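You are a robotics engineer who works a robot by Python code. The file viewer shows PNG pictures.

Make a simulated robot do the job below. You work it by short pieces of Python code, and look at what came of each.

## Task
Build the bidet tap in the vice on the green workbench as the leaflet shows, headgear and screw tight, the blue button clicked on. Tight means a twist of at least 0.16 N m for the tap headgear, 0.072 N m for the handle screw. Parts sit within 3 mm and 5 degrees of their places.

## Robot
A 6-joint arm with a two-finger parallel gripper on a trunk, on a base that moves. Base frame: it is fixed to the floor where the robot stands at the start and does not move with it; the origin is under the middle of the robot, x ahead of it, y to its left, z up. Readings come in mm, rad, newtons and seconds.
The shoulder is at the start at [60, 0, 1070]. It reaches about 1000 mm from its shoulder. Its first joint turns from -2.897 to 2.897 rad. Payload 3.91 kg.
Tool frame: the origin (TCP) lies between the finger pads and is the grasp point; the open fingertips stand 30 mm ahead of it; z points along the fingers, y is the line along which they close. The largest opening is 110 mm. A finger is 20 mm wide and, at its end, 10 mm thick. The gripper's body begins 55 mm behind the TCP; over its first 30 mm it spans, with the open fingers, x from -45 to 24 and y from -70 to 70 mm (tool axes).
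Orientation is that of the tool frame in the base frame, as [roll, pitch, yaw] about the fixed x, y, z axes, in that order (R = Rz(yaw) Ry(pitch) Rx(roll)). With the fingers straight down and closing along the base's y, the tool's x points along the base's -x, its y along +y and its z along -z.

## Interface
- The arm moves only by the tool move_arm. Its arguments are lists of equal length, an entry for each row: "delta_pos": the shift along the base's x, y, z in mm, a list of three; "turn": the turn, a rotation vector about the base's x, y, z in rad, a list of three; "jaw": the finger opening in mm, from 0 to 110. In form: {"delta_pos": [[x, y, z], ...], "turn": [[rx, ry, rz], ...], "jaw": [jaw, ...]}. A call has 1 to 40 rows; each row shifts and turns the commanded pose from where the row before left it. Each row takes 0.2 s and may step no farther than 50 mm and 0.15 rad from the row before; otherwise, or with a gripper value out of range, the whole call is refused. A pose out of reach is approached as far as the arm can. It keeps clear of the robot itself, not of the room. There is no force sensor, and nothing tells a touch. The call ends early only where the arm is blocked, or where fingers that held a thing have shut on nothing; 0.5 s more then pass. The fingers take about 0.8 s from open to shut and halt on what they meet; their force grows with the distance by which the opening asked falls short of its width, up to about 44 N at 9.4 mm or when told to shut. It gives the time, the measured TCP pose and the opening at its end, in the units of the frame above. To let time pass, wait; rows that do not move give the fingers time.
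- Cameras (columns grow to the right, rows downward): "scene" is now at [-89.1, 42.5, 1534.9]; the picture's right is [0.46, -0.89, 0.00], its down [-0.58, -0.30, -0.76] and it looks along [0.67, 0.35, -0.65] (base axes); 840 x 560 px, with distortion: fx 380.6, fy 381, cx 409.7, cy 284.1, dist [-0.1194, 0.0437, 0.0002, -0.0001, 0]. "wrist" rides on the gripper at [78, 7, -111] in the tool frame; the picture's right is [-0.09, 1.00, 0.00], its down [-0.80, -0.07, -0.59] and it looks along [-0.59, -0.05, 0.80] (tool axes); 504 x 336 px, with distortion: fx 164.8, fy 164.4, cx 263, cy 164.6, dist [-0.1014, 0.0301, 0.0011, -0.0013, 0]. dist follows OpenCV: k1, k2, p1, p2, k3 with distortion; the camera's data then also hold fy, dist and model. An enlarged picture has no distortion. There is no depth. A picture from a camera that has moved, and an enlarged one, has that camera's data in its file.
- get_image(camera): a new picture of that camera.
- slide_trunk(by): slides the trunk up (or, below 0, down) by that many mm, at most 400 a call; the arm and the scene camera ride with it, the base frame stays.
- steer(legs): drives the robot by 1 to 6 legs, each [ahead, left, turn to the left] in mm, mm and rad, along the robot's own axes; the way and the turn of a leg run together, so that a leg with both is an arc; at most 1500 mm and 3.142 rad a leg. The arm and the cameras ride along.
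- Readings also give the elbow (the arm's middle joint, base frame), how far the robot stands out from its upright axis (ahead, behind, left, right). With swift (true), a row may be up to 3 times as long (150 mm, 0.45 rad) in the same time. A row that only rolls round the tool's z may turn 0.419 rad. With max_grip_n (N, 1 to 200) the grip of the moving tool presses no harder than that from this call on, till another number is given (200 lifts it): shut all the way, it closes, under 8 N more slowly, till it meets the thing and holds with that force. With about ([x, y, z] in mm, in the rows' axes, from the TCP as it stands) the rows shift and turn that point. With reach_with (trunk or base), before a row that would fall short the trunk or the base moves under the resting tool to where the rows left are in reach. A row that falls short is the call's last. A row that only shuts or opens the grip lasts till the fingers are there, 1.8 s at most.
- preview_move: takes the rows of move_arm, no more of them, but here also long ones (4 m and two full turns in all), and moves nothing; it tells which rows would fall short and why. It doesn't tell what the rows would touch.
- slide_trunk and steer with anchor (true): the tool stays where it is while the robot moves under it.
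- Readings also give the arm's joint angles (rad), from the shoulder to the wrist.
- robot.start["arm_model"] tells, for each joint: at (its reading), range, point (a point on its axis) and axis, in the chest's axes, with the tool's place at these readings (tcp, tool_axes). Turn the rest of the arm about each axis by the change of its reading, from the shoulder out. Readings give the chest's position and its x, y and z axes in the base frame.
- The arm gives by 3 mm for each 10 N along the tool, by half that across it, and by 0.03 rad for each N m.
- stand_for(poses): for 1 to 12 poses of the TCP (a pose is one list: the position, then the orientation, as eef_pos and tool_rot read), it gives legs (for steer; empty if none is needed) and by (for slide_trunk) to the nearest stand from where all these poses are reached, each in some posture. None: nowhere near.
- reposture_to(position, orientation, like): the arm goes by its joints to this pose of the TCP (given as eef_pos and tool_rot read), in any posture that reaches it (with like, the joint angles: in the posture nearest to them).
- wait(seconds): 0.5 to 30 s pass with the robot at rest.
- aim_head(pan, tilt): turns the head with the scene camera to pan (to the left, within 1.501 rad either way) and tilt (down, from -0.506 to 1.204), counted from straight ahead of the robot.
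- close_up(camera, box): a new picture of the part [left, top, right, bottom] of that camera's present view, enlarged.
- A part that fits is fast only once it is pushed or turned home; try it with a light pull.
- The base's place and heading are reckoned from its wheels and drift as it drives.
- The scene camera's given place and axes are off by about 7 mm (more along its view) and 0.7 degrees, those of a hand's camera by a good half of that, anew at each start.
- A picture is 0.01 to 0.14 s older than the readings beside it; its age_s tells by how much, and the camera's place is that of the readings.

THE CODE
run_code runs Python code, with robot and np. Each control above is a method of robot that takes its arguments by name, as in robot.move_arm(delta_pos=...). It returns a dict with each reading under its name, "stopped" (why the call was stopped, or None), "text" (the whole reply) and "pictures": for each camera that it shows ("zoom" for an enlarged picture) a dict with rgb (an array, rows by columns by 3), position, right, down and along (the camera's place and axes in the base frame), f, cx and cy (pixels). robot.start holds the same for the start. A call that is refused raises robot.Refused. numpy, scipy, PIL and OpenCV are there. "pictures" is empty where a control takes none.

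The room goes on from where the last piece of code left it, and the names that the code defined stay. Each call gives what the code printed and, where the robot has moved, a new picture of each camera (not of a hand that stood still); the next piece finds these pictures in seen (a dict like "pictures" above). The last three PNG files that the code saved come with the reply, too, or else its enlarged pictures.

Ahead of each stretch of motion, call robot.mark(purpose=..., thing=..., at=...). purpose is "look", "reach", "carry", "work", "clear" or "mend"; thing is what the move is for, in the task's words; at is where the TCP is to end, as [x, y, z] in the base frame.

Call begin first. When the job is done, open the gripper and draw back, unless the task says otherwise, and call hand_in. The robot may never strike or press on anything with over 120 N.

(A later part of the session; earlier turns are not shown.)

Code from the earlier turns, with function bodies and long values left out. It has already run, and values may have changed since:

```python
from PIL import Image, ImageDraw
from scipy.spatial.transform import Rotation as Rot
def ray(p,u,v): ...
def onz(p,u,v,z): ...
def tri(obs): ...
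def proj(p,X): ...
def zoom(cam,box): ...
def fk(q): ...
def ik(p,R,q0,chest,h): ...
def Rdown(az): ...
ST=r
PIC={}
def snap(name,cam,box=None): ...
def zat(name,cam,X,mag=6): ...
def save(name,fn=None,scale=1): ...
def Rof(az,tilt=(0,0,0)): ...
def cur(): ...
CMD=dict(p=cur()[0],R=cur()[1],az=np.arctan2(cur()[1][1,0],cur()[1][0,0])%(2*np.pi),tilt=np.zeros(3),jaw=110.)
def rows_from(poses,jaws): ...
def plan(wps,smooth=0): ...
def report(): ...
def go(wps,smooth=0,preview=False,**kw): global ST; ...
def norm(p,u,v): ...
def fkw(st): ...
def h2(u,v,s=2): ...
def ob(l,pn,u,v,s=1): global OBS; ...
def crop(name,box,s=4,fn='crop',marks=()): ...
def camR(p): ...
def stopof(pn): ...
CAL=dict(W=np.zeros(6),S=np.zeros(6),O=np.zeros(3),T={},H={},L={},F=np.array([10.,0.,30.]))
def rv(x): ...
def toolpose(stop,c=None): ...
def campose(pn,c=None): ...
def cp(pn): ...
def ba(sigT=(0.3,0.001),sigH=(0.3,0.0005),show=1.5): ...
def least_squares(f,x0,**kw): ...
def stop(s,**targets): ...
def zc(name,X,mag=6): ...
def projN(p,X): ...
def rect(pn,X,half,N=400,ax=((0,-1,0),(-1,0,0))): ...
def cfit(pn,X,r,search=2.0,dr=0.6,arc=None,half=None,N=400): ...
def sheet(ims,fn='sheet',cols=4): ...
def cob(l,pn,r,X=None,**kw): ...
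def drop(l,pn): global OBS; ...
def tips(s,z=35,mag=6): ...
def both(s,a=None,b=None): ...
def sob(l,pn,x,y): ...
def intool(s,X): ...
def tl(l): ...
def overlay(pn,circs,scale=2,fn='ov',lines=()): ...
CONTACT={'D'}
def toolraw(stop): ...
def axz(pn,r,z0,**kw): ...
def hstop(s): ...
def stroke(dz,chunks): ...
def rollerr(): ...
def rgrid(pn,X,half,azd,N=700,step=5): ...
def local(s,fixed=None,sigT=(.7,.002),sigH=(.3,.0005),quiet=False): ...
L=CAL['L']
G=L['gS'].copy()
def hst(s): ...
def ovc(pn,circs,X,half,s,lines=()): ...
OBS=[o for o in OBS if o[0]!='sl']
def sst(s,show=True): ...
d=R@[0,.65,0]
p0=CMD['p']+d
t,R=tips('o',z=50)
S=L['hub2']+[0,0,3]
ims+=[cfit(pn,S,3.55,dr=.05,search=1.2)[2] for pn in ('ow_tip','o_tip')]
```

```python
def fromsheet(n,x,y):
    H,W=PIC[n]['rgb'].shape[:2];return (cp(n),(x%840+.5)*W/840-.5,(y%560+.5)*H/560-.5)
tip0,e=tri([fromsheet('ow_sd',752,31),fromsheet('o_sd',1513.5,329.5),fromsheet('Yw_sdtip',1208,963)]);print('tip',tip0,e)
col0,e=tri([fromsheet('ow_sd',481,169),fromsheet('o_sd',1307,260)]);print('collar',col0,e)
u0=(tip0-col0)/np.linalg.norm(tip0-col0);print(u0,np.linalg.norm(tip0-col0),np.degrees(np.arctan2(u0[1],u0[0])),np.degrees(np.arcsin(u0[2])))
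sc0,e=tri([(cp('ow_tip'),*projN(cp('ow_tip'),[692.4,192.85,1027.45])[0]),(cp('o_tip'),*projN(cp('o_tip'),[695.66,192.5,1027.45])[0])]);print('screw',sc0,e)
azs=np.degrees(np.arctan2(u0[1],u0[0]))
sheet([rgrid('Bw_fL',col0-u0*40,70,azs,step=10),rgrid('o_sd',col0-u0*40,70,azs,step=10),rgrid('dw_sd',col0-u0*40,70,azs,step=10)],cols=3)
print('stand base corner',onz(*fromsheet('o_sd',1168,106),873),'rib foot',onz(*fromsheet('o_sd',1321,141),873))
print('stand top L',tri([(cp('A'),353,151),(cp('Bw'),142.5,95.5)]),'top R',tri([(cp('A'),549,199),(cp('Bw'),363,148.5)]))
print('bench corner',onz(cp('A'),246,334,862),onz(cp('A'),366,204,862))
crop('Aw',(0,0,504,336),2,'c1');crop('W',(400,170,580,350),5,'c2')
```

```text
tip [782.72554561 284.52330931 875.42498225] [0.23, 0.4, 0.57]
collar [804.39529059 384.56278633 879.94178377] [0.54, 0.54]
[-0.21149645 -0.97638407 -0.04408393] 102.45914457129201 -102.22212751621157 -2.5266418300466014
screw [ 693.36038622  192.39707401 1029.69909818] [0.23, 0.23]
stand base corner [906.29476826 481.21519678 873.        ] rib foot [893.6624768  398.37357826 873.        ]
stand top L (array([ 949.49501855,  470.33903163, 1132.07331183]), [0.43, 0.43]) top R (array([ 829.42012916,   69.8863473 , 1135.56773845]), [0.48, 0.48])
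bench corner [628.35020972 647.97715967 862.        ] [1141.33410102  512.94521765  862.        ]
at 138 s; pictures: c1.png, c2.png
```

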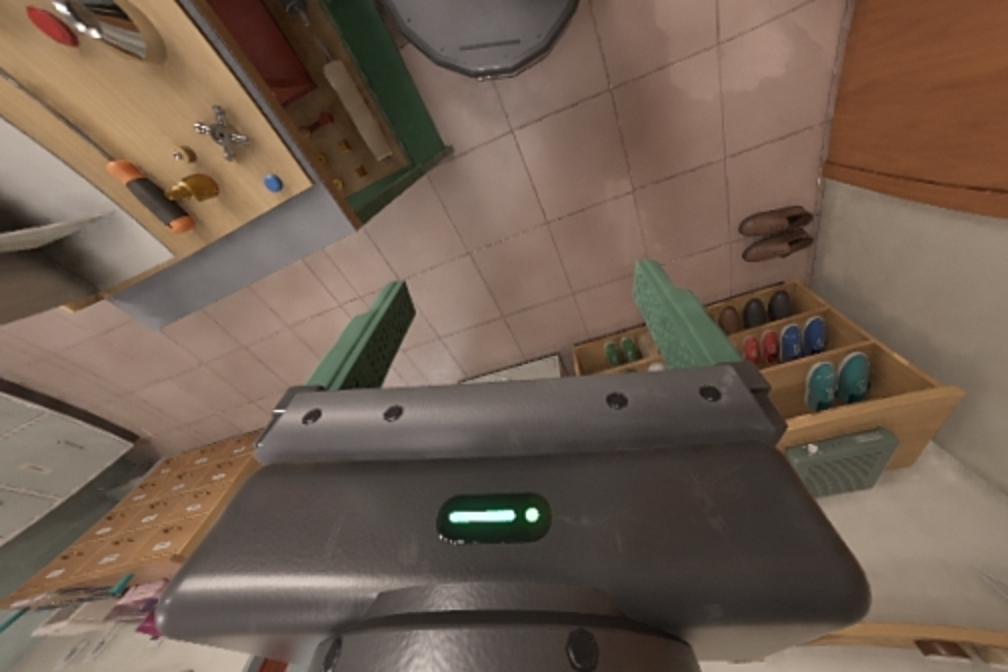

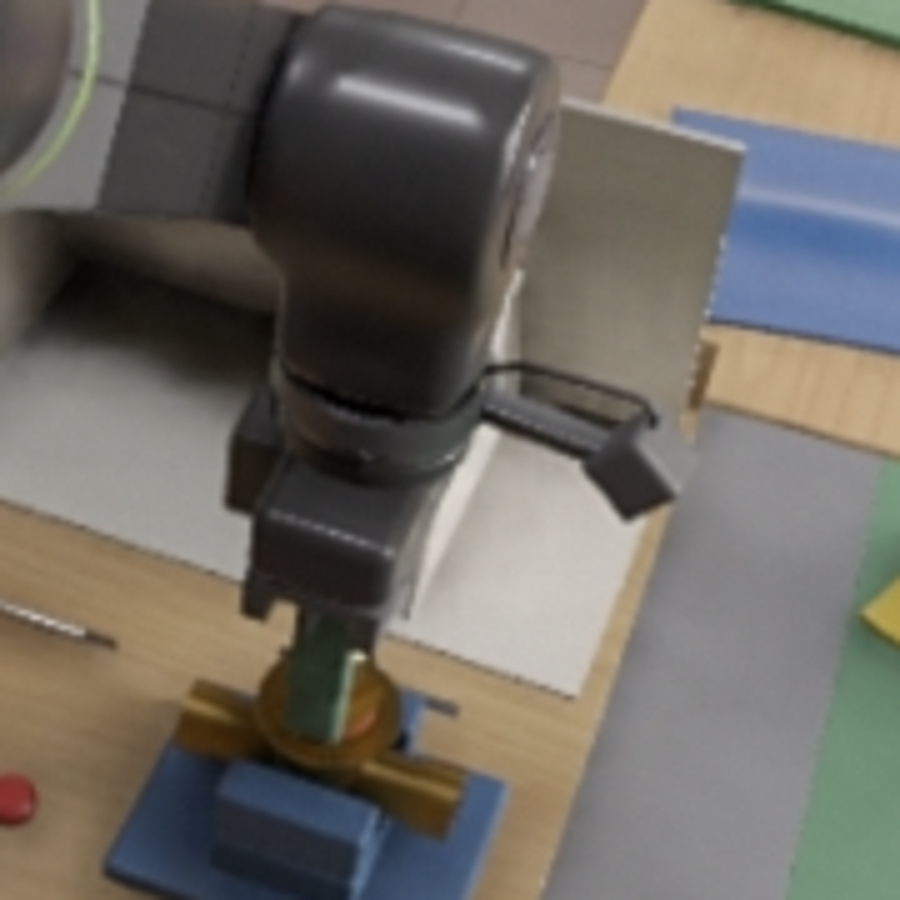

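```python
sheet([rgrid('Bw_fL',col0-u0*60,80,round(azs,1),step=10),rgrid('o_sd',col0-u0*60,80,round(azs,1),step=10),rgrid('ow_sd',col0-u0*60,80,round(azs,1),step=10)],fn='sd3',cols=3)
print('board edge',onz(*fromsheet('o_sd',1050,230),870.2),onz(*fromsheet('ow_sd',100,178),870.2))
print('board corner top/bot',onz(cp('A_left'),122,451,870.2),[onz(cp('A_left'),128,462,z) for z in (864,862,860)])
print('bench edge',onz(*fromsheet('o_sd',950,135),863),onz(cp('Bw_fL'),*h2(155,200),863))
```

```text
board edge [812.49086855 513.71309025 870.2       ] [874.50373574 497.27870356 870.2       ]
board corner top/bot [616.37672858 566.44189439 870.2       ] [array([616.18531893, 565.80121775, 864.        ]), array([617.41064078, 566.87043018, 862.        ]), array([618.63596262, 567.93964261, 860.        ])]
bench edge [876.37189253 589.07483427 863.        ] [775.09649147 612.54859135 863.        ]
at 138 s; pictures: none, as the robot has not moved
```

View /workdir/runs/start0/sd3.png

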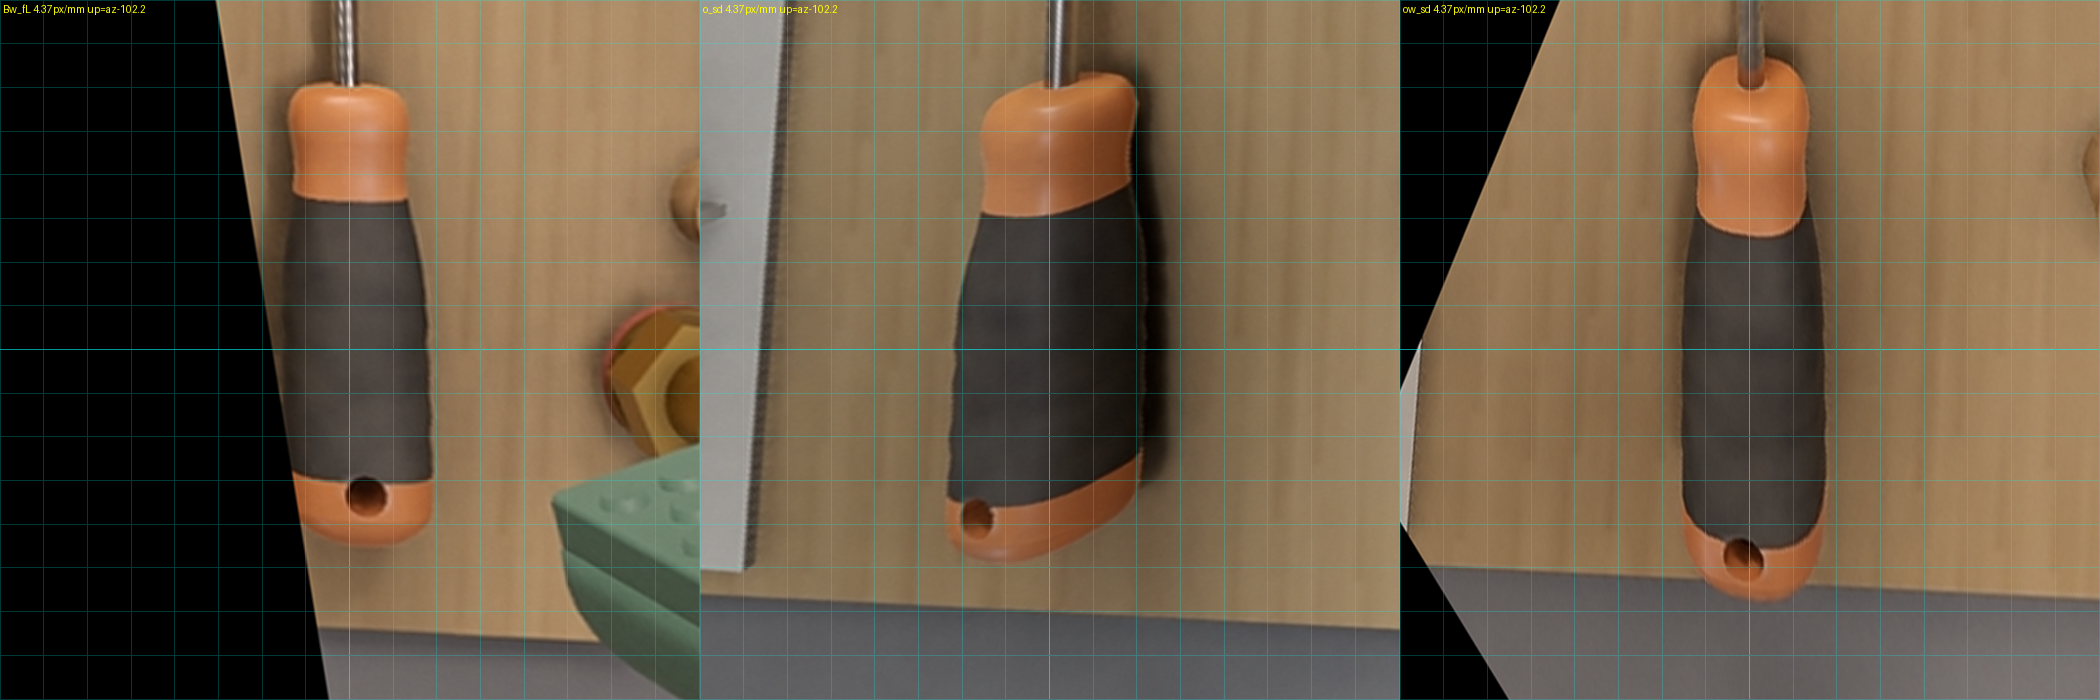

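```python
L['sc0']=sc0
azs=np.radians(257.6);uh=np.array([np.cos(azs),np.sin(azs),0]);yt=np.array([np.sin(azs),-np.cos(azs),0])
cross=col0-u0*70+yt*1.0;cross[2]=884.5
e=np.radians(21.5);tiltP=(np.pi/2-e)*yt;Rp=Rof(azs,tiltP);Pp=cross-Rp[:,2]*22;print(cross,Pp,Rp.round(3))
for n,x in dict(ftip=[-10,0,30],box=[-45,0,-55],box2=[-45,0,-85]).items(): X=Pp+Rp@x;print(n,X.round(1),'s',round(-(X-col0)@uh,1))
chest=np.array([210.5,343.3,1069.8]);hd=1.0208;Rc=rv([0,0,hd])
def chain(poses,q):
    out=[]
    for p,R in poses:
        q,er=ik(p,R,q,chest,hd);out.append((q,er))
    return out
wps=[dict(p=[712,270,1082],az=np.radians(318),tilt=tiltP*.12,jaw=56),dict(p=Pp-Rp[:,2]*20+[0,0,62],az=azs,tilt=tiltP),dict(p=Pp+[0,0,30],v=20)]
Lp,Jp=plan(wps,1);Q=chain([(l[:3],Rof(l[3],l[4:])) for l in Lp],ST['joint angles'])
for q,er in Q[::2]+Q[-1:]: print(q.round(2),round(er,2))
q,er=ik(Pp,Rp,Q[-1][0],chest,hd);a,b,Pj=fk(q);print(q.round(2),[(Rc@x+chest).round(0) for x in Pj[3:6]])
q0=q.copy();q0[4]+=np.pi;print('forearm end',(Rc@((fk(q0)[2][5]+Pj[5])/2)+chest).round(0))
al=np.radians(19);VR=rv([0,al,0]);Vp=np.array([0,0,22])+VR[:,2]*172.5
q=np.array([1.3,.45,0,1.1,0,1.5,-1.6])
for a in list(range(260,340,20))+list(range(330,-20,-20)):
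    R_=Rdown(np.radians(a))@VR.T;q,er=ik(np.array([693.4,192.4,1027])-R_@Vp,R_,q,chest,hd);print(a,q.round(2),round(er,2))
```

```text
[818.22336956 453.12440686 884.5       ] [822.61882702 473.11609387 892.56302699] [[-0.079 -0.977 -0.2  ]
 [-0.358  0.215 -0.909]
 [ 0.93   0.    -0.367]]
ftip [817.4 449.4 872.3] s 66.2
box [837.1 539.2 870.9] s 158.1
box2 [843.1 566.5 881.8] s 186.0
[ 1.2   0.52  0.    1.46 -0.08  1.17 -2.67] 0.0
[ 1.02  0.55  0.    1.48 -0.23  1.17 -2.24] 0.0
[ 0.91  0.62  0.    1.48 -0.38  1.2  -1.91] 0.0
[ 0.81  0.71  0.    1.44 -0.49  1.26 -1.61] 0.0
[ 0.73  0.81  0.    1.38 -0.59  1.36 -1.34] 0.0
[ 0.66  0.93  0.    1.28 -0.66  1.48 -1.11] 0.0
[ 0.6   1.05  0.    1.16 -0.73  1.62 -0.92] 0.0
[ 0.55  1.19  0.    1.02 -0.79  1.77 -0.76] 0.0
[ 0.54  1.27  0.    0.95 -0.83  1.83 -0.68] 0.0
[ 0.55  1.3   0.    0.97 -0.83  1.78 -0.65] 0.0
[ 0.55  1.3   0.    0.97 -0.83  1.78 -0.65] 0.0
[ 0.55  1.35  0.    0.95 -0.82  1.76 -0.62] [array([ 607.,  579., 1211.]), array([ 653.,  602., 1097.]), array([864., 659., 968.])]
forearm end [815. 684. 932.]
260 [ 1.46  0.47  0.    1.07  0.32  1.68 -1.81] 0.0
280 [ 1.44  0.53  0.    1.    0.28  1.79 -2.13] 0.0
300 [ 1.4   0.57  0.    0.95  0.21  1.88 -2.44] 0.0
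320 [ 1.36  0.6   0.    0.93  0.12  1.93 -2.76] 0.0
330 [ 1.34  0.6   0.    0.92  0.07  1.94 -2.92] 0.0
310 [ 1.38  0.58  0.    0.93  0.17  1.91 -2.6 ] 0.0
290 [ 1.42  0.55  0.    0.97  0.25  1.84 -2.28] 0.0
270 [ 1.45  0.5   0.    1.03  0.3   1.74 -1.97] 0.0
250 [ 1.47  0.45  0.    1.11  0.33  1.62 -1.66] 0.0
230 [ 1.46  0.39  0.    1.19  0.32  1.48 -1.33] 0.0
210 [ 1.43  0.33  0.    1.27  0.27  1.35 -0.97] 0.0
190 [ 1.39  0.29  0.    1.34  0.18  1.23 -0.58] 0.0
170 [ 1.33  0.26  0.    1.39  0.05  1.16 -0.15] 0.0
150 [ 1.27  0.26  0.    1.42 -0.1   1.14  0.3 ] 0.0
130 [ 1.22  0.28  0.    1.42 -0.22  1.19  0.73] 0.0
110 [ 1.18  0.32  0.    1.38 -0.3   1.28  1.13] 0.0
90 [ 1.16  0.38  0.    1.32 -0.33  1.4   1.48] 0.0
70 [ 1.17  0.44  0.    1.24 -0.33  1.54  1.8 ] 0.0
50 [ 1.18  0.49  0.    1.15 -0.29  1.67  2.1 ] 0.0
30 [ 1.21  0.54  0.    1.07 -0.22  1.78  2.41] 0.0
10 [ 1.25  0.58  0.    1.   -0.13  1.87  2.72] 0.0
-10 [ 1.29  0.6   0.    0.95 -0.03  1.93  3.04] 0.0
at 138 s; pictures: none, as the robot has not moved
```

```python
robot.mark(purpose="reach",thing="screwdriver",at=Pp.tolist())
go(wps,smooth=1)
CONTACT.add('p');t,R=tips('p',z=35,mag=3);zc('p_sd',cross+uh*60,5);zc('pw_holder',L['holder']);zc('pw_red',L['red']);zc('pw_sdtip',tip0);zc('pw_col',col0)
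ims=[cob('holder','pw_holder',11,dr=.1,search=4),cob('red','pw_red',9.05,dr=.1,search=4),cob('holder','p_sd',11,dr=.1),cob('red','p_sd',9.05,dr=.1)];sheet(ims)
save('pw_tip',scale=2);save('p_tip')
```

```text
t 142.7 stopped None | tcp [821.8 472.9 921.5] err [-0.82 -0.22 -1.06] roterr [ 0.0046 -0.0004  0.0007] gap 56.3 
  q [0.555, 1.295, 0.0, 0.984, -0.826, 1.773, -0.644] chest [212.8, 345.1, 1069.0]
tool by camera [822.75 472.04 922.08] minus cmd [ 0.13 -1.07 -0.48] [ 0.006   0.0001 -0.0006] fk [ 0.78  0.58 -1.56]
at 143 s; pictures: scene, wrist, sheet.png, pw_tip.png, p_tip.png
```

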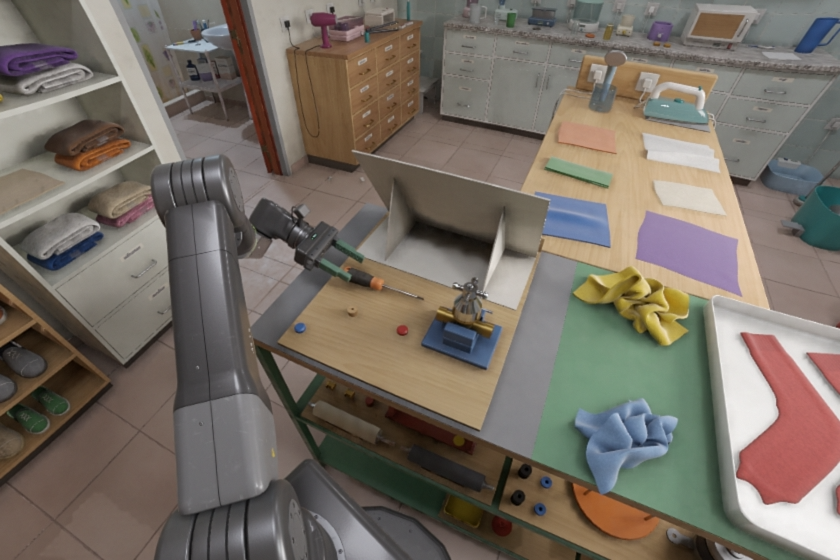

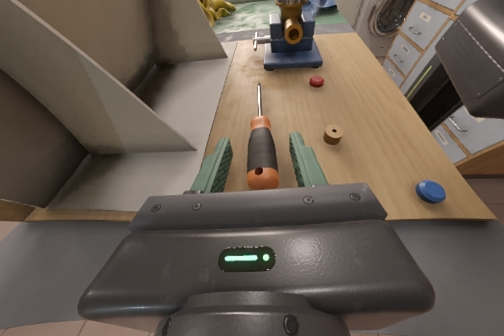

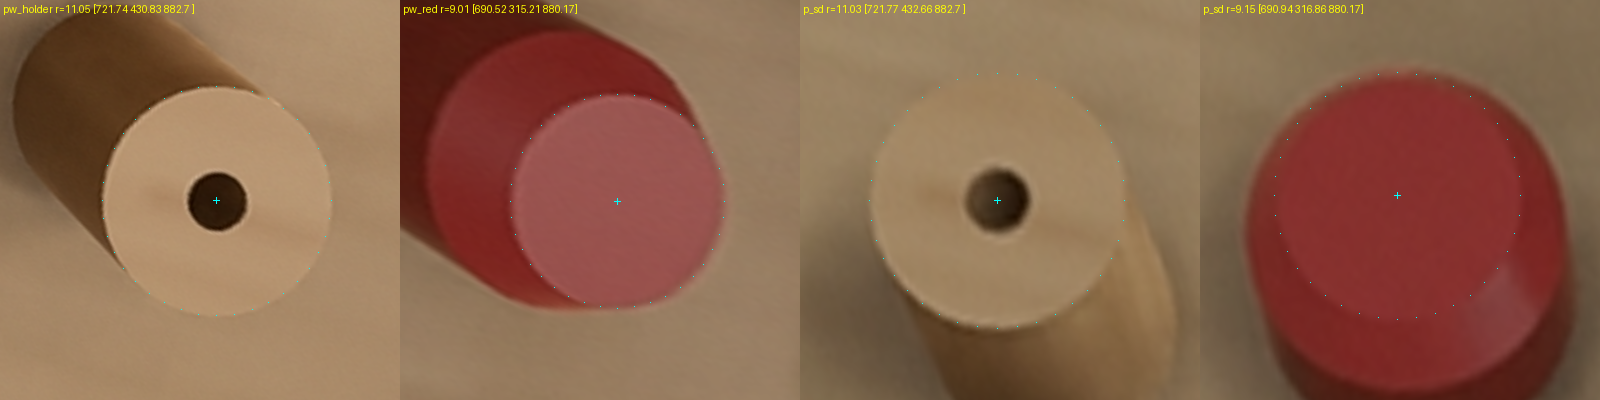

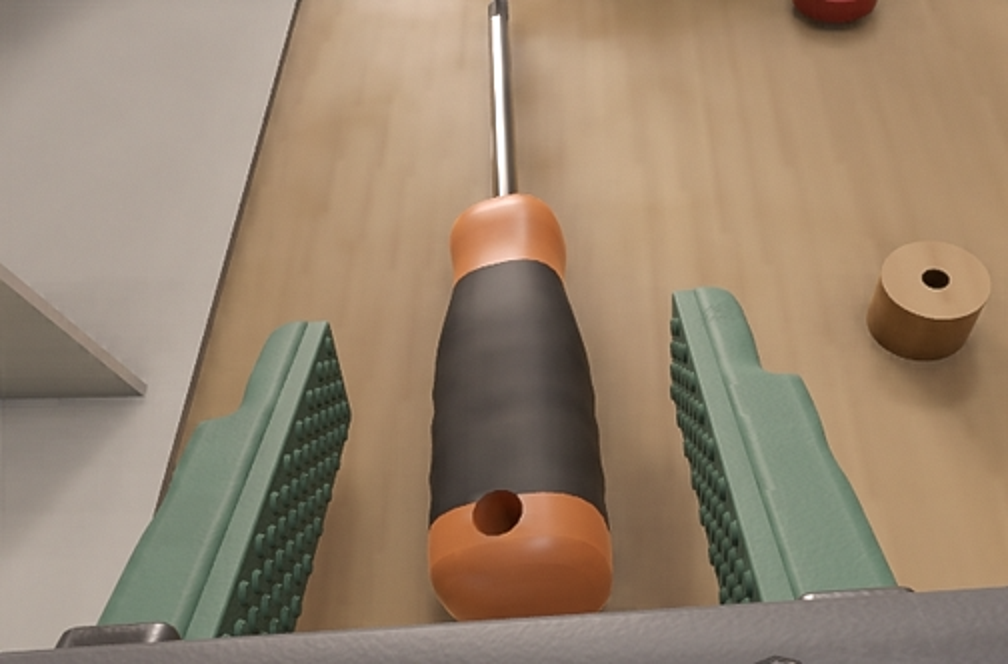

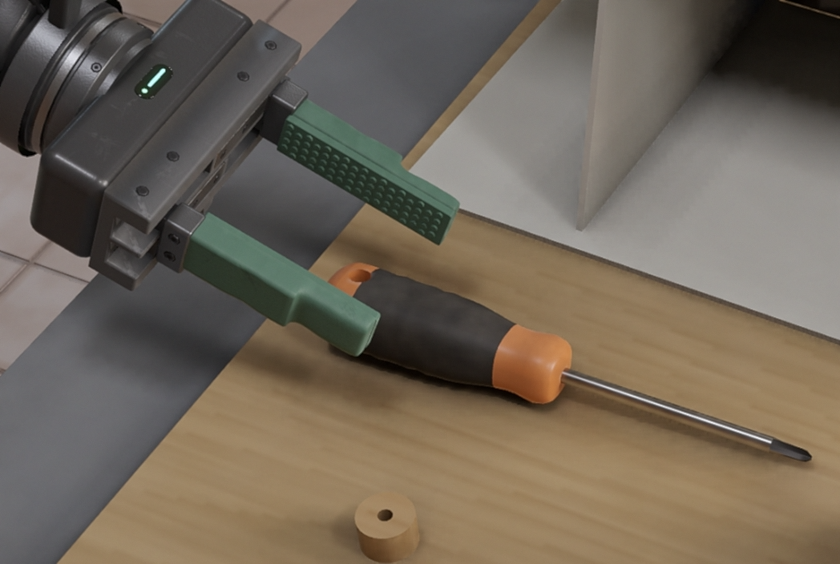

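```python
ob('F+-','p_tip',452,218);ob('F--','p_tip',440,245);t,R=local('p')
E=[intool('p',onz(cp('pw_tip'),*h2(u,v),z)) for u,v,z in ((432,430,885),(596,416,885),(429,535,886),(607,520,886),(499,15,876),(507,190,880))];print(np.array(E).round(1))
ey=np.mean([x[1] for x in E[:4]]);print(ey);assert abs(ey)<2.5
go(dict(p=CMD['p']+R[:,1]*ey+[0,0,Pp[2]+.3-t[2]],jaw=48,v=8))
CONTACT.add('q');t,R=tips('q',z=35,mag=3)
go(dict(jaw=0),max_grip_n=200)
CONTACT.add('r');t,R=tips('r',z=35,mag=3);zc('r_sd',cross+uh*60,5);zc('rw_holder',L['holder']);zc('rw_red',L['red']);zc('rw_sdtip',tip0);zc('r_sdtip',tip0)
PICK=dict(CMD)
sheet([Image.fromarray(PIC[n]['rgb']).resize((840,560),Image.BICUBIC) for n in ('qw_tip','q_tip','rw_tip','r_tip')],fn='s2',cols=2)
```

```text
local p cost 5.9 {} tool-cmd [-0.33 -0.32 -1.44]
[[-22.1 -17.   42.1]
 [-22.   15.5  42.4]
 [-30.  -17.   19.4]
 [-29.9  15.7  19.9]
 [ 25.   -1.6 184.3]
 [  0.   -0.8 110.9]]
-0.7013888194513975
t 144.6 stopped None | tcp [823.2 473.3 892.9] err [-0.1   0.34 -1.4 ] roterr [ 0.0046 -0.0004 -0.0023] gap 47.3 
  q [0.553, 1.344, 0.0, 0.963, -0.822, 1.756, -0.621] chest [212.8, 345.1, 1069.0]
tool by camera [821.14 470.48 894.79] minus cmd [-2.17 -2.48  0.49] [ 0.002   0.0013 -0.0002] fk [ 2.7   3.4  -1.41]
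t 145.6 stopped None | tcp [823.3 473.6 893. ] err [-0.    0.64 -1.3 ] roterr [ 0.0051  0.0021 -0.0018] gap 32.4 
  q [0.553, 1.346, 0.0, 0.962, -0.822, 1.758, -0.625] chest [212.7, 345.1, 1069.0]
tool by camera [824.26 472.22 894.82] minus cmd [ 0.96 -0.74  0.52] [ 0.0032  0.0033 -0.001 ] fk [-0.8   1.58 -2.05]
at 146 s; pictures: scene, wrist, s2.png
```

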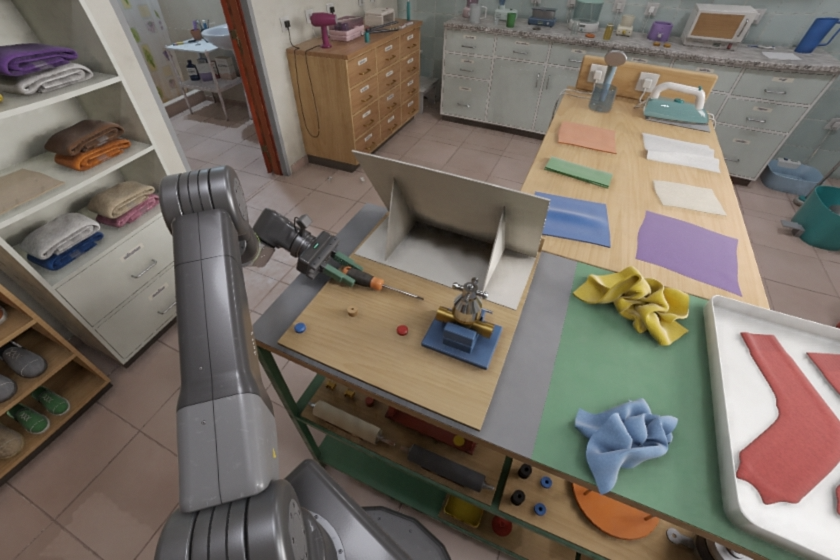

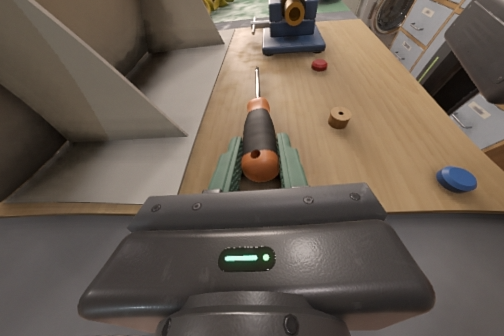

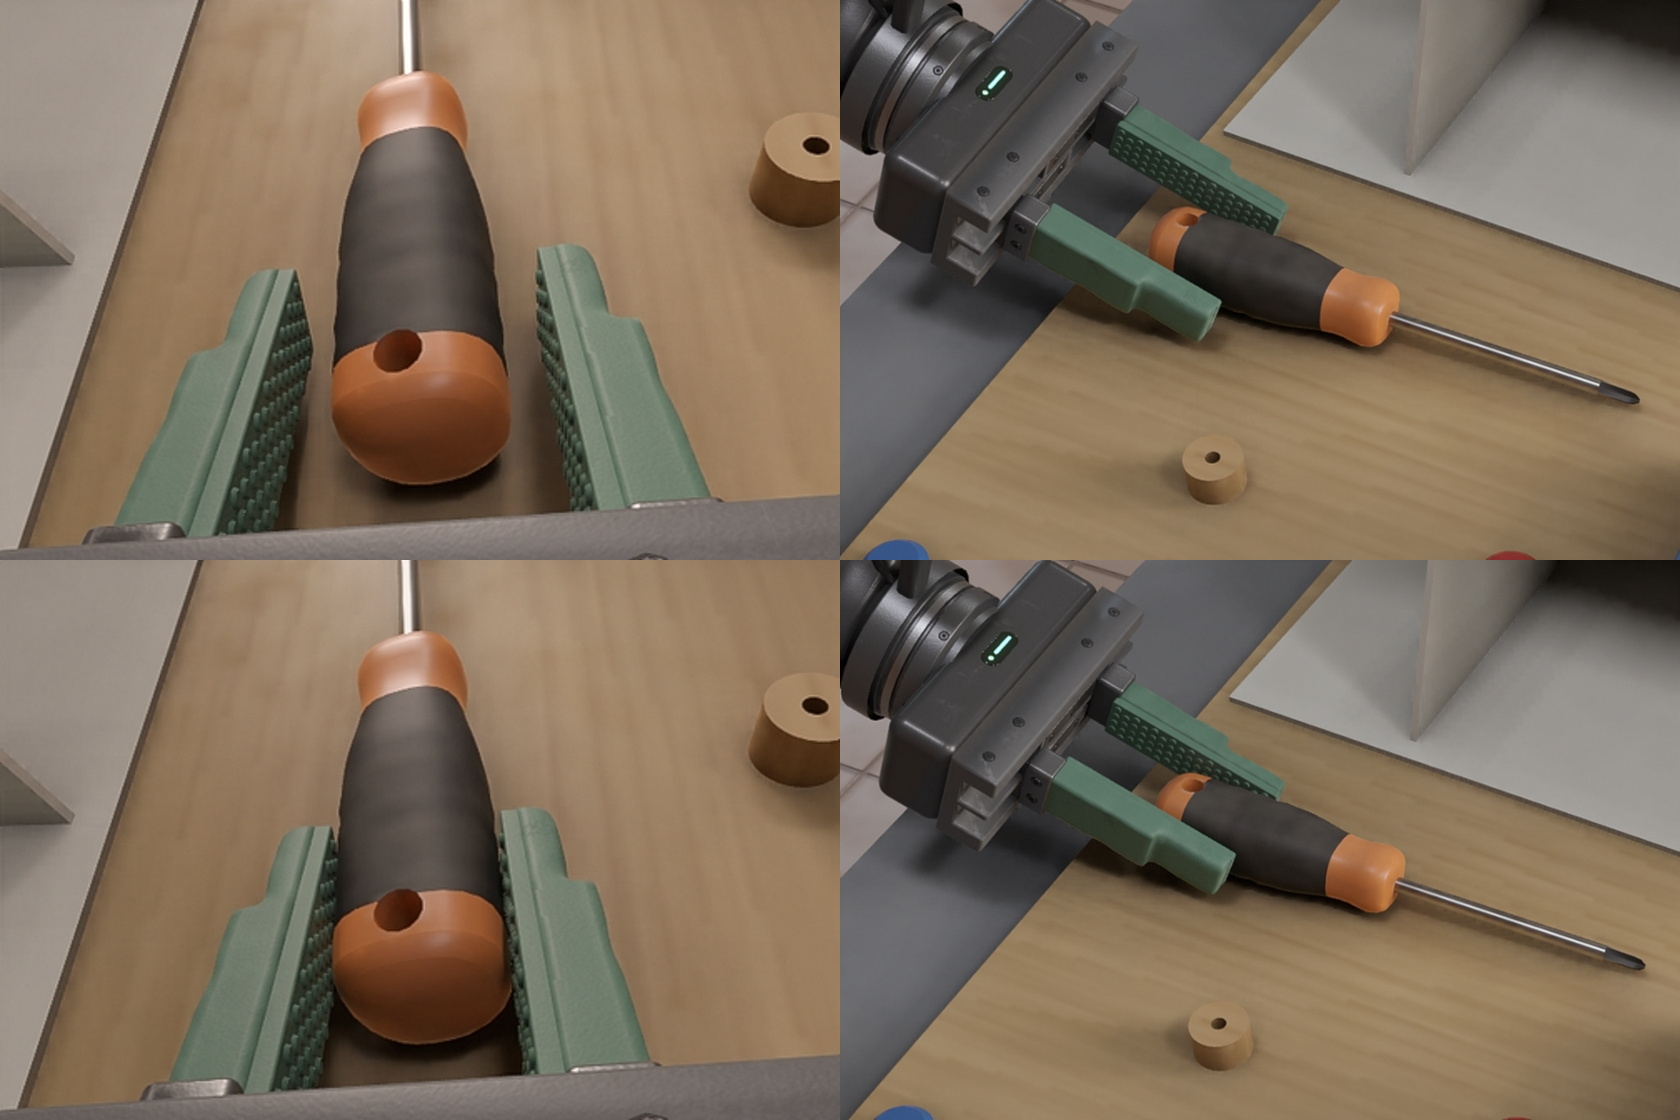

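```python
cob('holder','rw_holder',11,dr=.1,search=4);cob('red','rw_red',9.05,dr=.1,search=4);cob('holder','r_sd',11,dr=.1);cob('red','r_sd',9.05,dr=.1);zc('rw_blue',L['blue']);cob('blue','rw_blue',9.05,dr=.1,search=4)
ob('F+-','r_tip',1277-840,785-560)
t,R=local('r');Vp=intool('r',tip0);ax=intool('r',cross);uT=(Vp-ax)/np.linalg.norm(Vp-ax);print(Vp,ax,uT,np.degrees(np.arctan2(uT[0],uT[2])),intool('r',col0))
def setV(tip,u):
    global Vp,VR
    Vp=np.array(tip,float);u=u/np.linalg.norm(u);x=np.cross([0,1,0],u);x/=np.linalg.norm(x);VR=np.c_[x,np.cross(u,x),u]
setV(Vp,uT)
def vwp(tip,az,**kw):
    R_=Rdown(az)@VR.T;return dict(p=np.array(tip)-R_@Vp,az=az,tilt=Rot.from_matrix(R_@Rdown(az).T).as_rotvec(),**kw)
w2=vwp([715,270,1085],np.radians(312));w3=vwp([693.9,192.4,1075],np.radians(327),v=28);w4=vwp([693.9,192.4,1040],np.radians(328),v=12)
wps=[dict(p=CMD['p']+[0,0,24],v=12),dict(p=CMD['p']+[-22,-8,125],tilt=tiltP*.8,v=36),w2,w3,w4]
TL=np.array([949.5,470.3,1132]);TR=np.array([829.4,69.9,1135.5])
def segd(X,a,b):
    s=np.clip((X-a)@(b-a)/((b-a)@(b-a)),0,1);return np.linalg.norm(X-a-s*(b-a))
def clear(wps,smooth=1):
    Lp,Jp=plan(wps,smooth);Q=chain([(l[:3],Rof(l[3],l[4:])) for l in Lp],ST['joint angles']);rows=rows_from([(l[:3],Rof(l[3],l[4:])) for l in Lp],Jp)
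    print(len(Lp),'max step',np.linalg.norm(rows['delta_pos'],axis=1).max(),np.linalg.norm(rows['turn'],axis=1).max())
    for l,(q,er) in zip(Lp,Q):
        R_=Rof(l[3],l[4:]);T_=l[:3]+R_@Vp;pts=[l[:3]+R_@x for x in ([100,7,-115],[24,70,-55],[24,-70,-55],[-24,-70,-110],[24,-70,-110],[24,70,-110],Vp,Vp/2)]
        print(T_.round(0),'tap',round(segd(T_,np.array([693,192,870.]),np.array([693,192,1030.]))),'stand',round(min(segd(x,TL,TR) for x in pts)),q.round(2),round(er,1))
clear(wps)
```

```text
local r cost 72.29 {} tool-cmd [0.44 1.02 0.98]
[ 53.60071385  -1.06953557 187.34026912] [-1.99844211  0.88702439 24.01945821] [ 0.3222461  -0.01133999  0.94658801] 18.800068142457157 [19.75456545 -0.49858795 90.63458902]
25 max step 34.55912807542081 0.11315113664879585
[783. 283. 888.] tap 128 stand 166 [ 0.55  1.33  0.    0.96 -0.83  1.77 -0.64] 0.0
[781. 283. 901.] tap 127 stand 156 [ 0.55  1.29  0.    0.98 -0.82  1.77 -0.65] 0.0
[776. 283. 918.] tap 123 stand 139 [ 0.56  1.21  0.    1.04 -0.79  1.74 -0.66] 0.0
[769. 283. 936.] tap 119 stand 109 [ 0.56  1.11  0.    1.09 -0.74  1.71 -0.69] 0.0
[764. 282. 951.] tap 114 stand 88 [ 0.57  1.02  0.    1.13 -0.7   1.68 -0.74] 0.0
[759. 276. 959.] tap 107 stand 76 [ 0.6   0.95  0.    1.16 -0.65  1.65 -0.84] 0.0
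[756. 269. 963.] tap 99 stand 72 [ 0.63  0.88  0.    1.18 -0.6   1.62 -0.96] 0.0
[752. 263. 967.] tap 92 stand 71 [ 0.67  0.82  0.    1.19 -0.55  1.61 -1.09] 0.0
[749. 258. 972.] tap 87 stand 70 [ 0.71  0.77  0.    1.19 -0.49  1.6  -1.22] 0.0
[745. 255. 978.] tap 82 stand 73 [ 0.75  0.72  0.    1.19 -0.43  1.6  -1.35] 0.0
[742. 253. 984.] tap 78 stand 80 [ 0.79  0.68  0.    1.17 -0.37  1.61 -1.49] 0.0
[739. 252. 992.] tap 75 stand 90 [ 0.84  0.64  0.    1.15 -0.3   1.64 -1.62] 0.0
[ 735.  252. 1001.] tap 73 stand 102 [ 0.89  0.61  0.    1.12 -0.23  1.67 -1.76] 0.0
[ 732.  253. 1011.] tap 72 stand 117 [ 0.94  0.58  0.    1.08 -0.16  1.71 -1.89] 0.0
[ 728.  255. 1023.] tap 73 stand 133 [ 1.    0.57  0.    1.04 -0.09  1.76 -2.02] 0.0
[ 725.  258. 1036.] tap 74 stand 150 [ 1.06  0.56  0.    0.99 -0.02  1.82 -2.14] 0.0
[ 722.  262. 1050.] tap 78 stand 157 [ 1.11  0.55  0.    0.93  0.05  1.89 -2.25] 0.0
[ 718.  266. 1067.] tap 86 stand 163 [ 1.17  0.55  0.    0.87  0.12  1.97 -2.35] 0.0
[ 714.  262. 1079.] tap 89 stand 167 [ 1.23  0.56  0.    0.82  0.17  2.03 -2.46] 0.0
[ 708.  244. 1082.] tap 75 stand 168 [ 1.27  0.57  0.    0.8   0.16  2.06 -2.58] 0.0
[ 701.  218. 1078.] tap 55 stand 166 [ 1.31  0.59  0.    0.79  0.12  2.07 -2.72] 0.0
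[ 696.  199. 1073.] tap 44 stand 164 [ 1.33  0.6   0.    0.8   0.09  2.06 -2.82] 0.0
[ 694.  192. 1063.] tap 33 stand 162 [ 1.34  0.6   0.    0.82  0.08  2.04 -2.87] 0.0
[ 694.  192. 1052.] tap 22 stand 161 [ 1.34  0.6   0.    0.85  0.07  2.01 -2.87] 0.0
[ 694.  192. 1040.] tap 10 stand 160 [ 1.34  0.6   0.    0.88  0.07  1.98 -2.88] 0.0
at 146 s; pictures: 421_zoom.png
```

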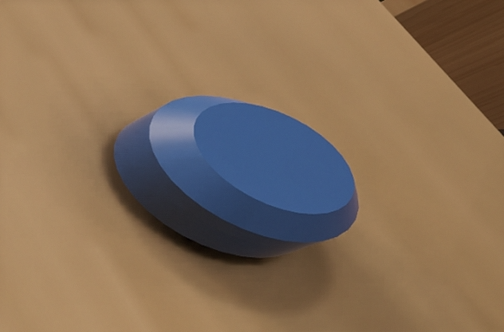

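```python
def resid(s):
    t,R=toolpose(s);F=CAL['F']
    for l,pn,u,v in OBS:
        if stopof(pn)==s and (l[0]=='F' or l in L):
            X=t+R@[(1 if l[1]=='+' else -1)*F[0],(1 if l[2]=='+' else -1)*(PIC[pn]['gap']/2+F[1]),F[2]] if l[0]=='F' else L[l]
            print(l,pn,(projN(cp(pn),X)[0]-[u,v]).round(1))
resid('r');drop('F+-','r_tip');t,R=local('r');resid('r')
Vp=intool('r',tip0);ax=intool('r',cross);setV(Vp,Vp-ax);print(Vp,ax,VR[:,2])
w2=vwp([715,265,1058],np.radians(287));w3=vwp([693.9,192.4,1060],np.radians(296),v=28);w4=vwp([693.9,192.4,1038],np.radians(296),v=11)
wps=[dict(p=CMD['p']+[0,0,24],v=12),dict(p=CMD['p']+[-22,-8,125],tilt=tiltP*.8,v=36),w2,w3,w4];clear(wps)
```

```text
holder rw_holder [2.3 2.6]
red rw_red [1.4 0.7]
holder r_sd [ 0.7 -2.8]
red r_sd [ 0.4 -2. ]
blue rw_blue [-0.8 -1.6]
F+- r_tip [-1.1  5. ]
local r cost 7.33 {} tool-cmd [-0.34  0.91 -0.67]
holder rw_holder [0.5 0.7]
red rw_red [-0.2 -0.2]
holder r_sd [ 0.2 -0.3]
red r_sd [-0.1  0.4]
blue rw_blue [-0.1 -0.2]
[ 54.48024602  -1.7235139  186.63837236] [-0.64044632  0.11221633 23.15405838] [ 0.31947298 -0.01063967  0.94753565]
22 max step 34.55912807542081 0.11470198232538595
[783. 283. 889.] tap 129 stand 166 [ 0.55  1.33  0.    0.96 -0.83  1.77 -0.64] 0.0
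[782. 283. 902.] tap 127 stand 156 [ 0.55  1.29  0.    0.98 -0.82  1.77 -0.65] 0.0
[777. 283. 919.] tap 123 stand 139 [ 0.56  1.21  0.    1.04 -0.79  1.74 -0.66] 0.0
[770. 283. 937.] tap 119 stand 109 [ 0.56  1.11  0.    1.09 -0.74  1.71 -0.69] 0.0
[764. 282. 952.] tap 114 stand 87 [ 0.57  1.02  0.    1.13 -0.7   1.68 -0.74] 0.0
[758. 275. 957.] tap 106 stand 76 [ 0.6   0.93  0.    1.17 -0.64  1.63 -0.82] 0.0
[754. 267. 958.] tap 96 stand 76 [ 0.64  0.86  0.    1.2  -0.58  1.58 -0.92] 0.0
[749. 261. 961.] tap 89 stand 73 [ 0.69  0.78  0.    1.23 -0.52  1.55 -1.03] 0.0
[744. 256. 965.] tap 82 stand 74 [ 0.74  0.72  0.    1.23 -0.44  1.53 -1.15] 0.0
[740. 253. 970.] tap 78 stand 80 [ 0.79  0.66  0.    1.23 -0.37  1.52 -1.27] 0.0
[736. 252. 977.] tap 74 stand 89 [ 0.85  0.61  0.    1.22 -0.28  1.53 -1.4 ] 0.0
[732. 252. 985.] tap 72 stand 101 [ 0.92  0.57  0.    1.19 -0.19  1.55 -1.53] 0.0
[729. 253. 995.] tap 71 stand 115 [ 0.99  0.54  0.    1.16 -0.1   1.59 -1.65] 0.0
[ 725.  255. 1008.] tap 71 stand 130 [ 1.06  0.52  0.    1.11 -0.01  1.64 -1.77] 0.0
[ 722.  258. 1022.] tap 72 stand 146 [ 1.13  0.51  0.    1.06  0.09  1.71 -1.89] 0.0
[ 718.  261. 1039.] tap 74 stand 160 [ 1.21  0.5   0.    1.    0.18  1.78 -1.98] 0.0
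[ 714.  258. 1053.] tap 73 stand 163 [ 1.28  0.51  0.    0.95  0.25  1.85 -2.07] 0.0
[ 708.  241. 1059.] tap 58 stand 164 [ 1.33  0.52  0.    0.92  0.26  1.9  -2.16] 0.0
[ 701.  216. 1059.] tap 39 stand 164 [ 1.37  0.54  0.    0.9   0.24  1.93 -2.26] 0.0
[ 696.  198. 1057.] tap 28 stand 163 [ 1.4   0.55  0.    0.88  0.23  1.94 -2.33] 0.0
[ 694.  192. 1049.] tap 19 stand 163 [ 1.41  0.56  0.    0.9   0.22  1.93 -2.36] 0.0
[ 694.  192. 1038.] tap 8 stand 162 [ 1.41  0.56  0.    0.92  0.22  1.9  -2.36] 0.0
at 146 s; pictures: none, as the robot has not moved
```

```python
robot.mark(purpose="carry",thing="screwdriver",at=w4['p'].tolist())
go(wps,smooth=1)
VC=dict(tip=np.array([693.9,192.4,1038]),az=np.radians(296))
def dstop(s,fn='s2'):
    CONTACT.add(s);stop(s);t,R=toolpose(s);T_=t+R@Vp
    zc(s+'w_tip',T_);zc(s+'_tip',T_+[0,0,20]);zc(s+'_red',L['red'])
    cob('red',s+'_red',9.05,dr=.1);cob('sh',s+'_tip',26.05,dr=.05,arc=[(180,360)])
    ims=[cob('hub2',s+'w_tip',12.95,dr=.1,search=4),cob('hub2',s+'_tip',12.95,dr=.1)]
    t,R=local(s,sigT=(1,.003));return t,R,ims
def cropat(pn,X,half,s):
    u,v=projN(cp(pn),X)[0];box=(int(u)-half,int(v)-half,int(u)+half,int(v)+half)
    im=Image.fromarray(PIC[pn]['rgb']).crop(box).resize((2*half*s,2*half*s),Image.BICUBIC);CR[pn]=(box,s);return im
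CR={}
def uncrop(pn,x,y): box,s=CR[pn];return (cp(pn),box[0]+(x+.5)/s-.5,box[1]+(y+.5)/s-.5)
t,R,ims=dstop('s');T_=t+R@Vp;print('tip',T_);zc('s_col',T_+[0,0,100]);zc('sw_col',T_+[0,0,70])
sheet([cropat('sw_tip',T_,50,8),cropat('s_tip',T_,50,8)],fn='s2');sheet(ims);save('s_col')
```

```text
t 151.2 stopped None | tcp [ 696.2  186.  1232.8] err [-1.52  0.64  0.53] roterr [ 0.0049 -0.0014 -0.0066] gap 32.4 
  q [1.41, 0.557, 0.0, 0.93, 0.223, 1.899, -2.361] chest [211.3, 342.5, 1068.5]
tool by camera [ 697.99  184.4  1233.36] minus cmd [ 0.27 -0.95  1.09] [ 0.0042  0.0005 -0.0038] fk [-1.26  0.34 -2.38]
local s cost 0.94 {} tool-cmd [-0.42 -0.43  1.4 ]
tip [ 693.15305968  193.00119833 1039.44592062]
at 151 s; pictures: scene, wrist, s2.png, sheet.png, s_col.png
```

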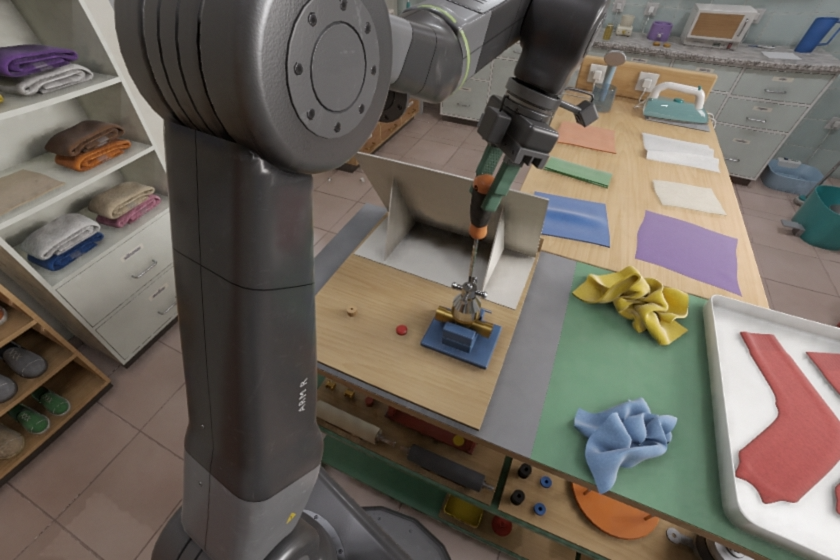

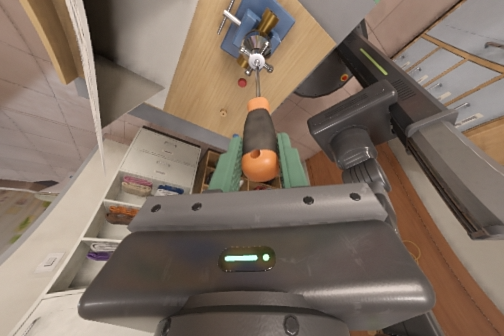

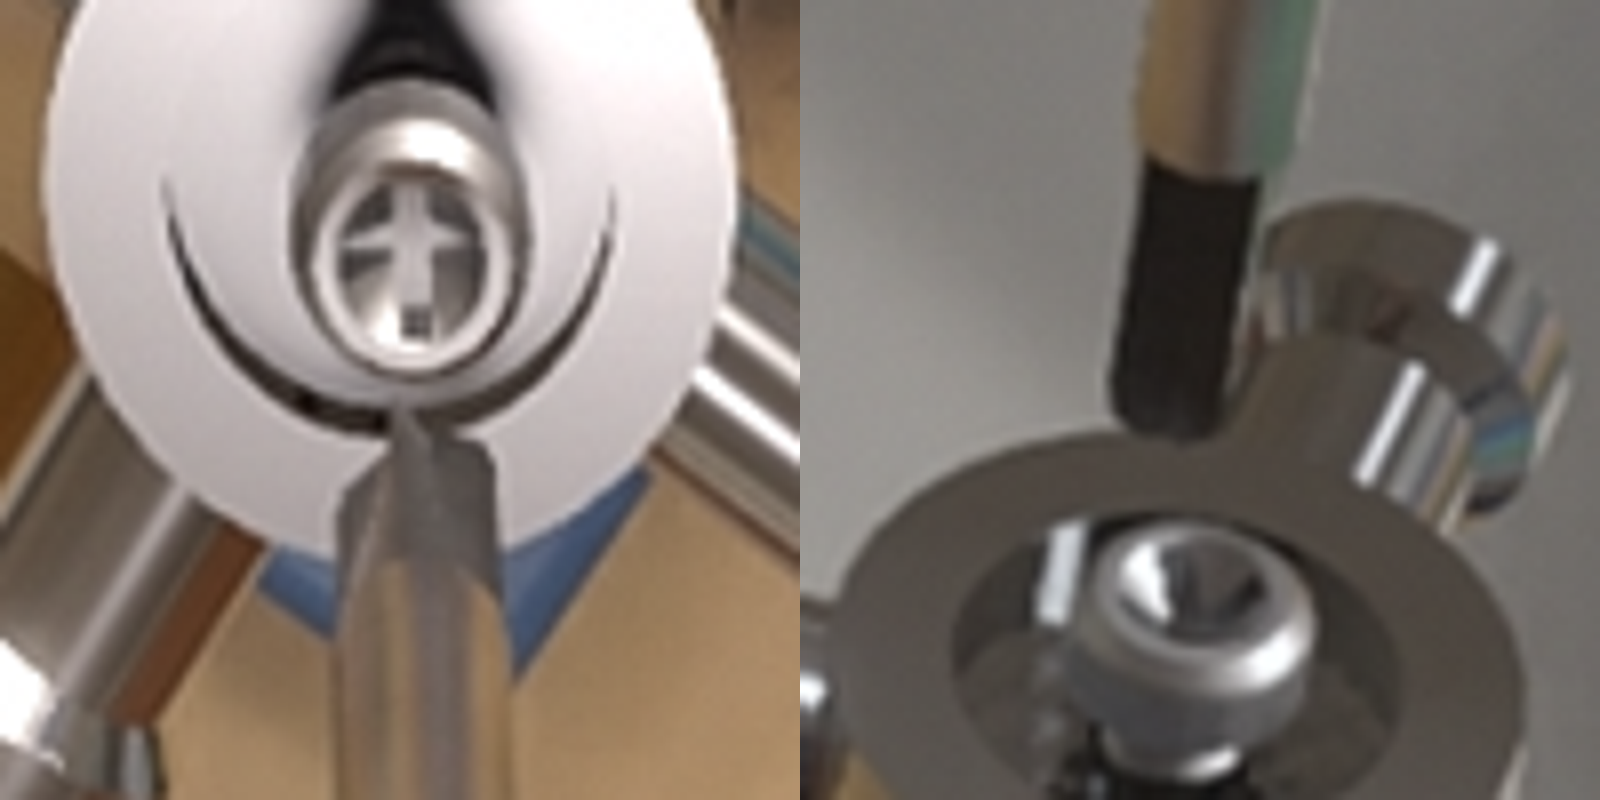

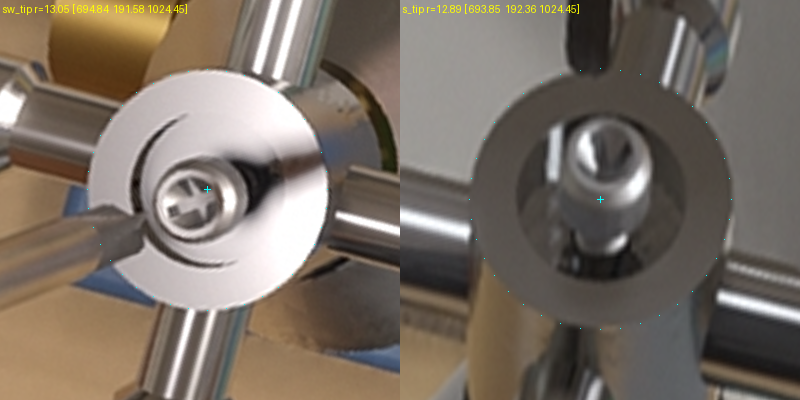

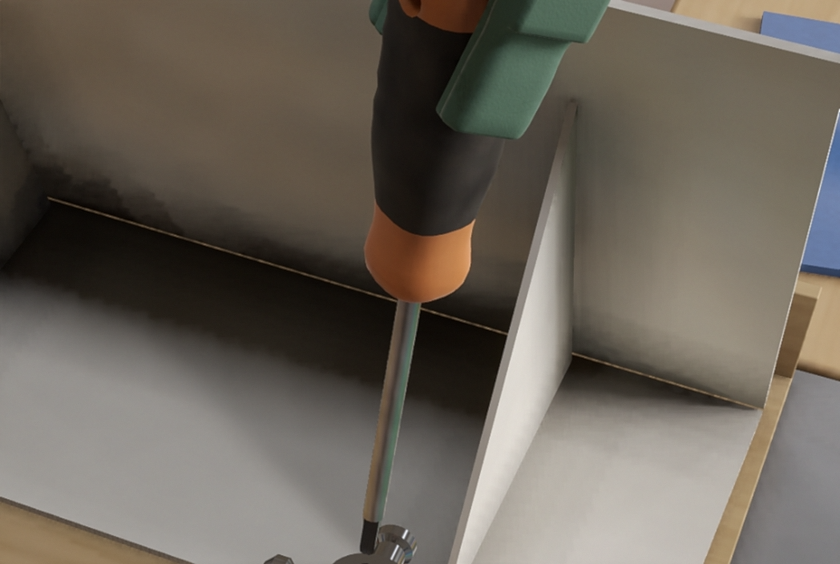

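```python
def plane(a,b): o,d1=ray(*a);_,d2=ray(*b);n=np.cross(d1,d2);return o,n/np.linalg.norm(n)
Ttip,e=tri([uncrop('sw_tip',415,440),uncrop('s_tip',368,425)]);print('tip',Ttip,e)
Sc,e=tri([uncrop('sw_tip',411,267),uncrop('s_tip',396,584)]);print('screw',Sc,e)
ln=[(Ttip,Ttip+[0,0,100])]
a=overlay('sw_col',[(Ttip+[0,0,z],3) for z in (20,50,70)],scale=4,fn=None,lines=ln);u,v=projN(cp('sw_col'),Ttip+[0,0,40])[0]*4;a=a.crop([int(u-300),int(v-500),int(u+300),int(v+500)])
b=overlay('s_col',[(Ttip+[0,0,z],3) for z in (20,50,80)],scale=4,fn=None,lines=ln);u,v=projN(cp('s_col'),Ttip+[0,0,48])[0]*4;b=b.crop([int(u-300),int(v-500),int(u+300),int(v+500)])
sheet([a,b,rgrid('sw_tip',Sc-[0,0,2.5],12,296,N=600,step=2)],fn='s2')
```

```text
tip [ 692.56442291  194.20638547 1038.76911305] [0.0, 0.0]
screw [ 693.23413148  192.23221074 1029.96339054] [0.0, 0.0]
at 151 s; pictures: s2.png
```

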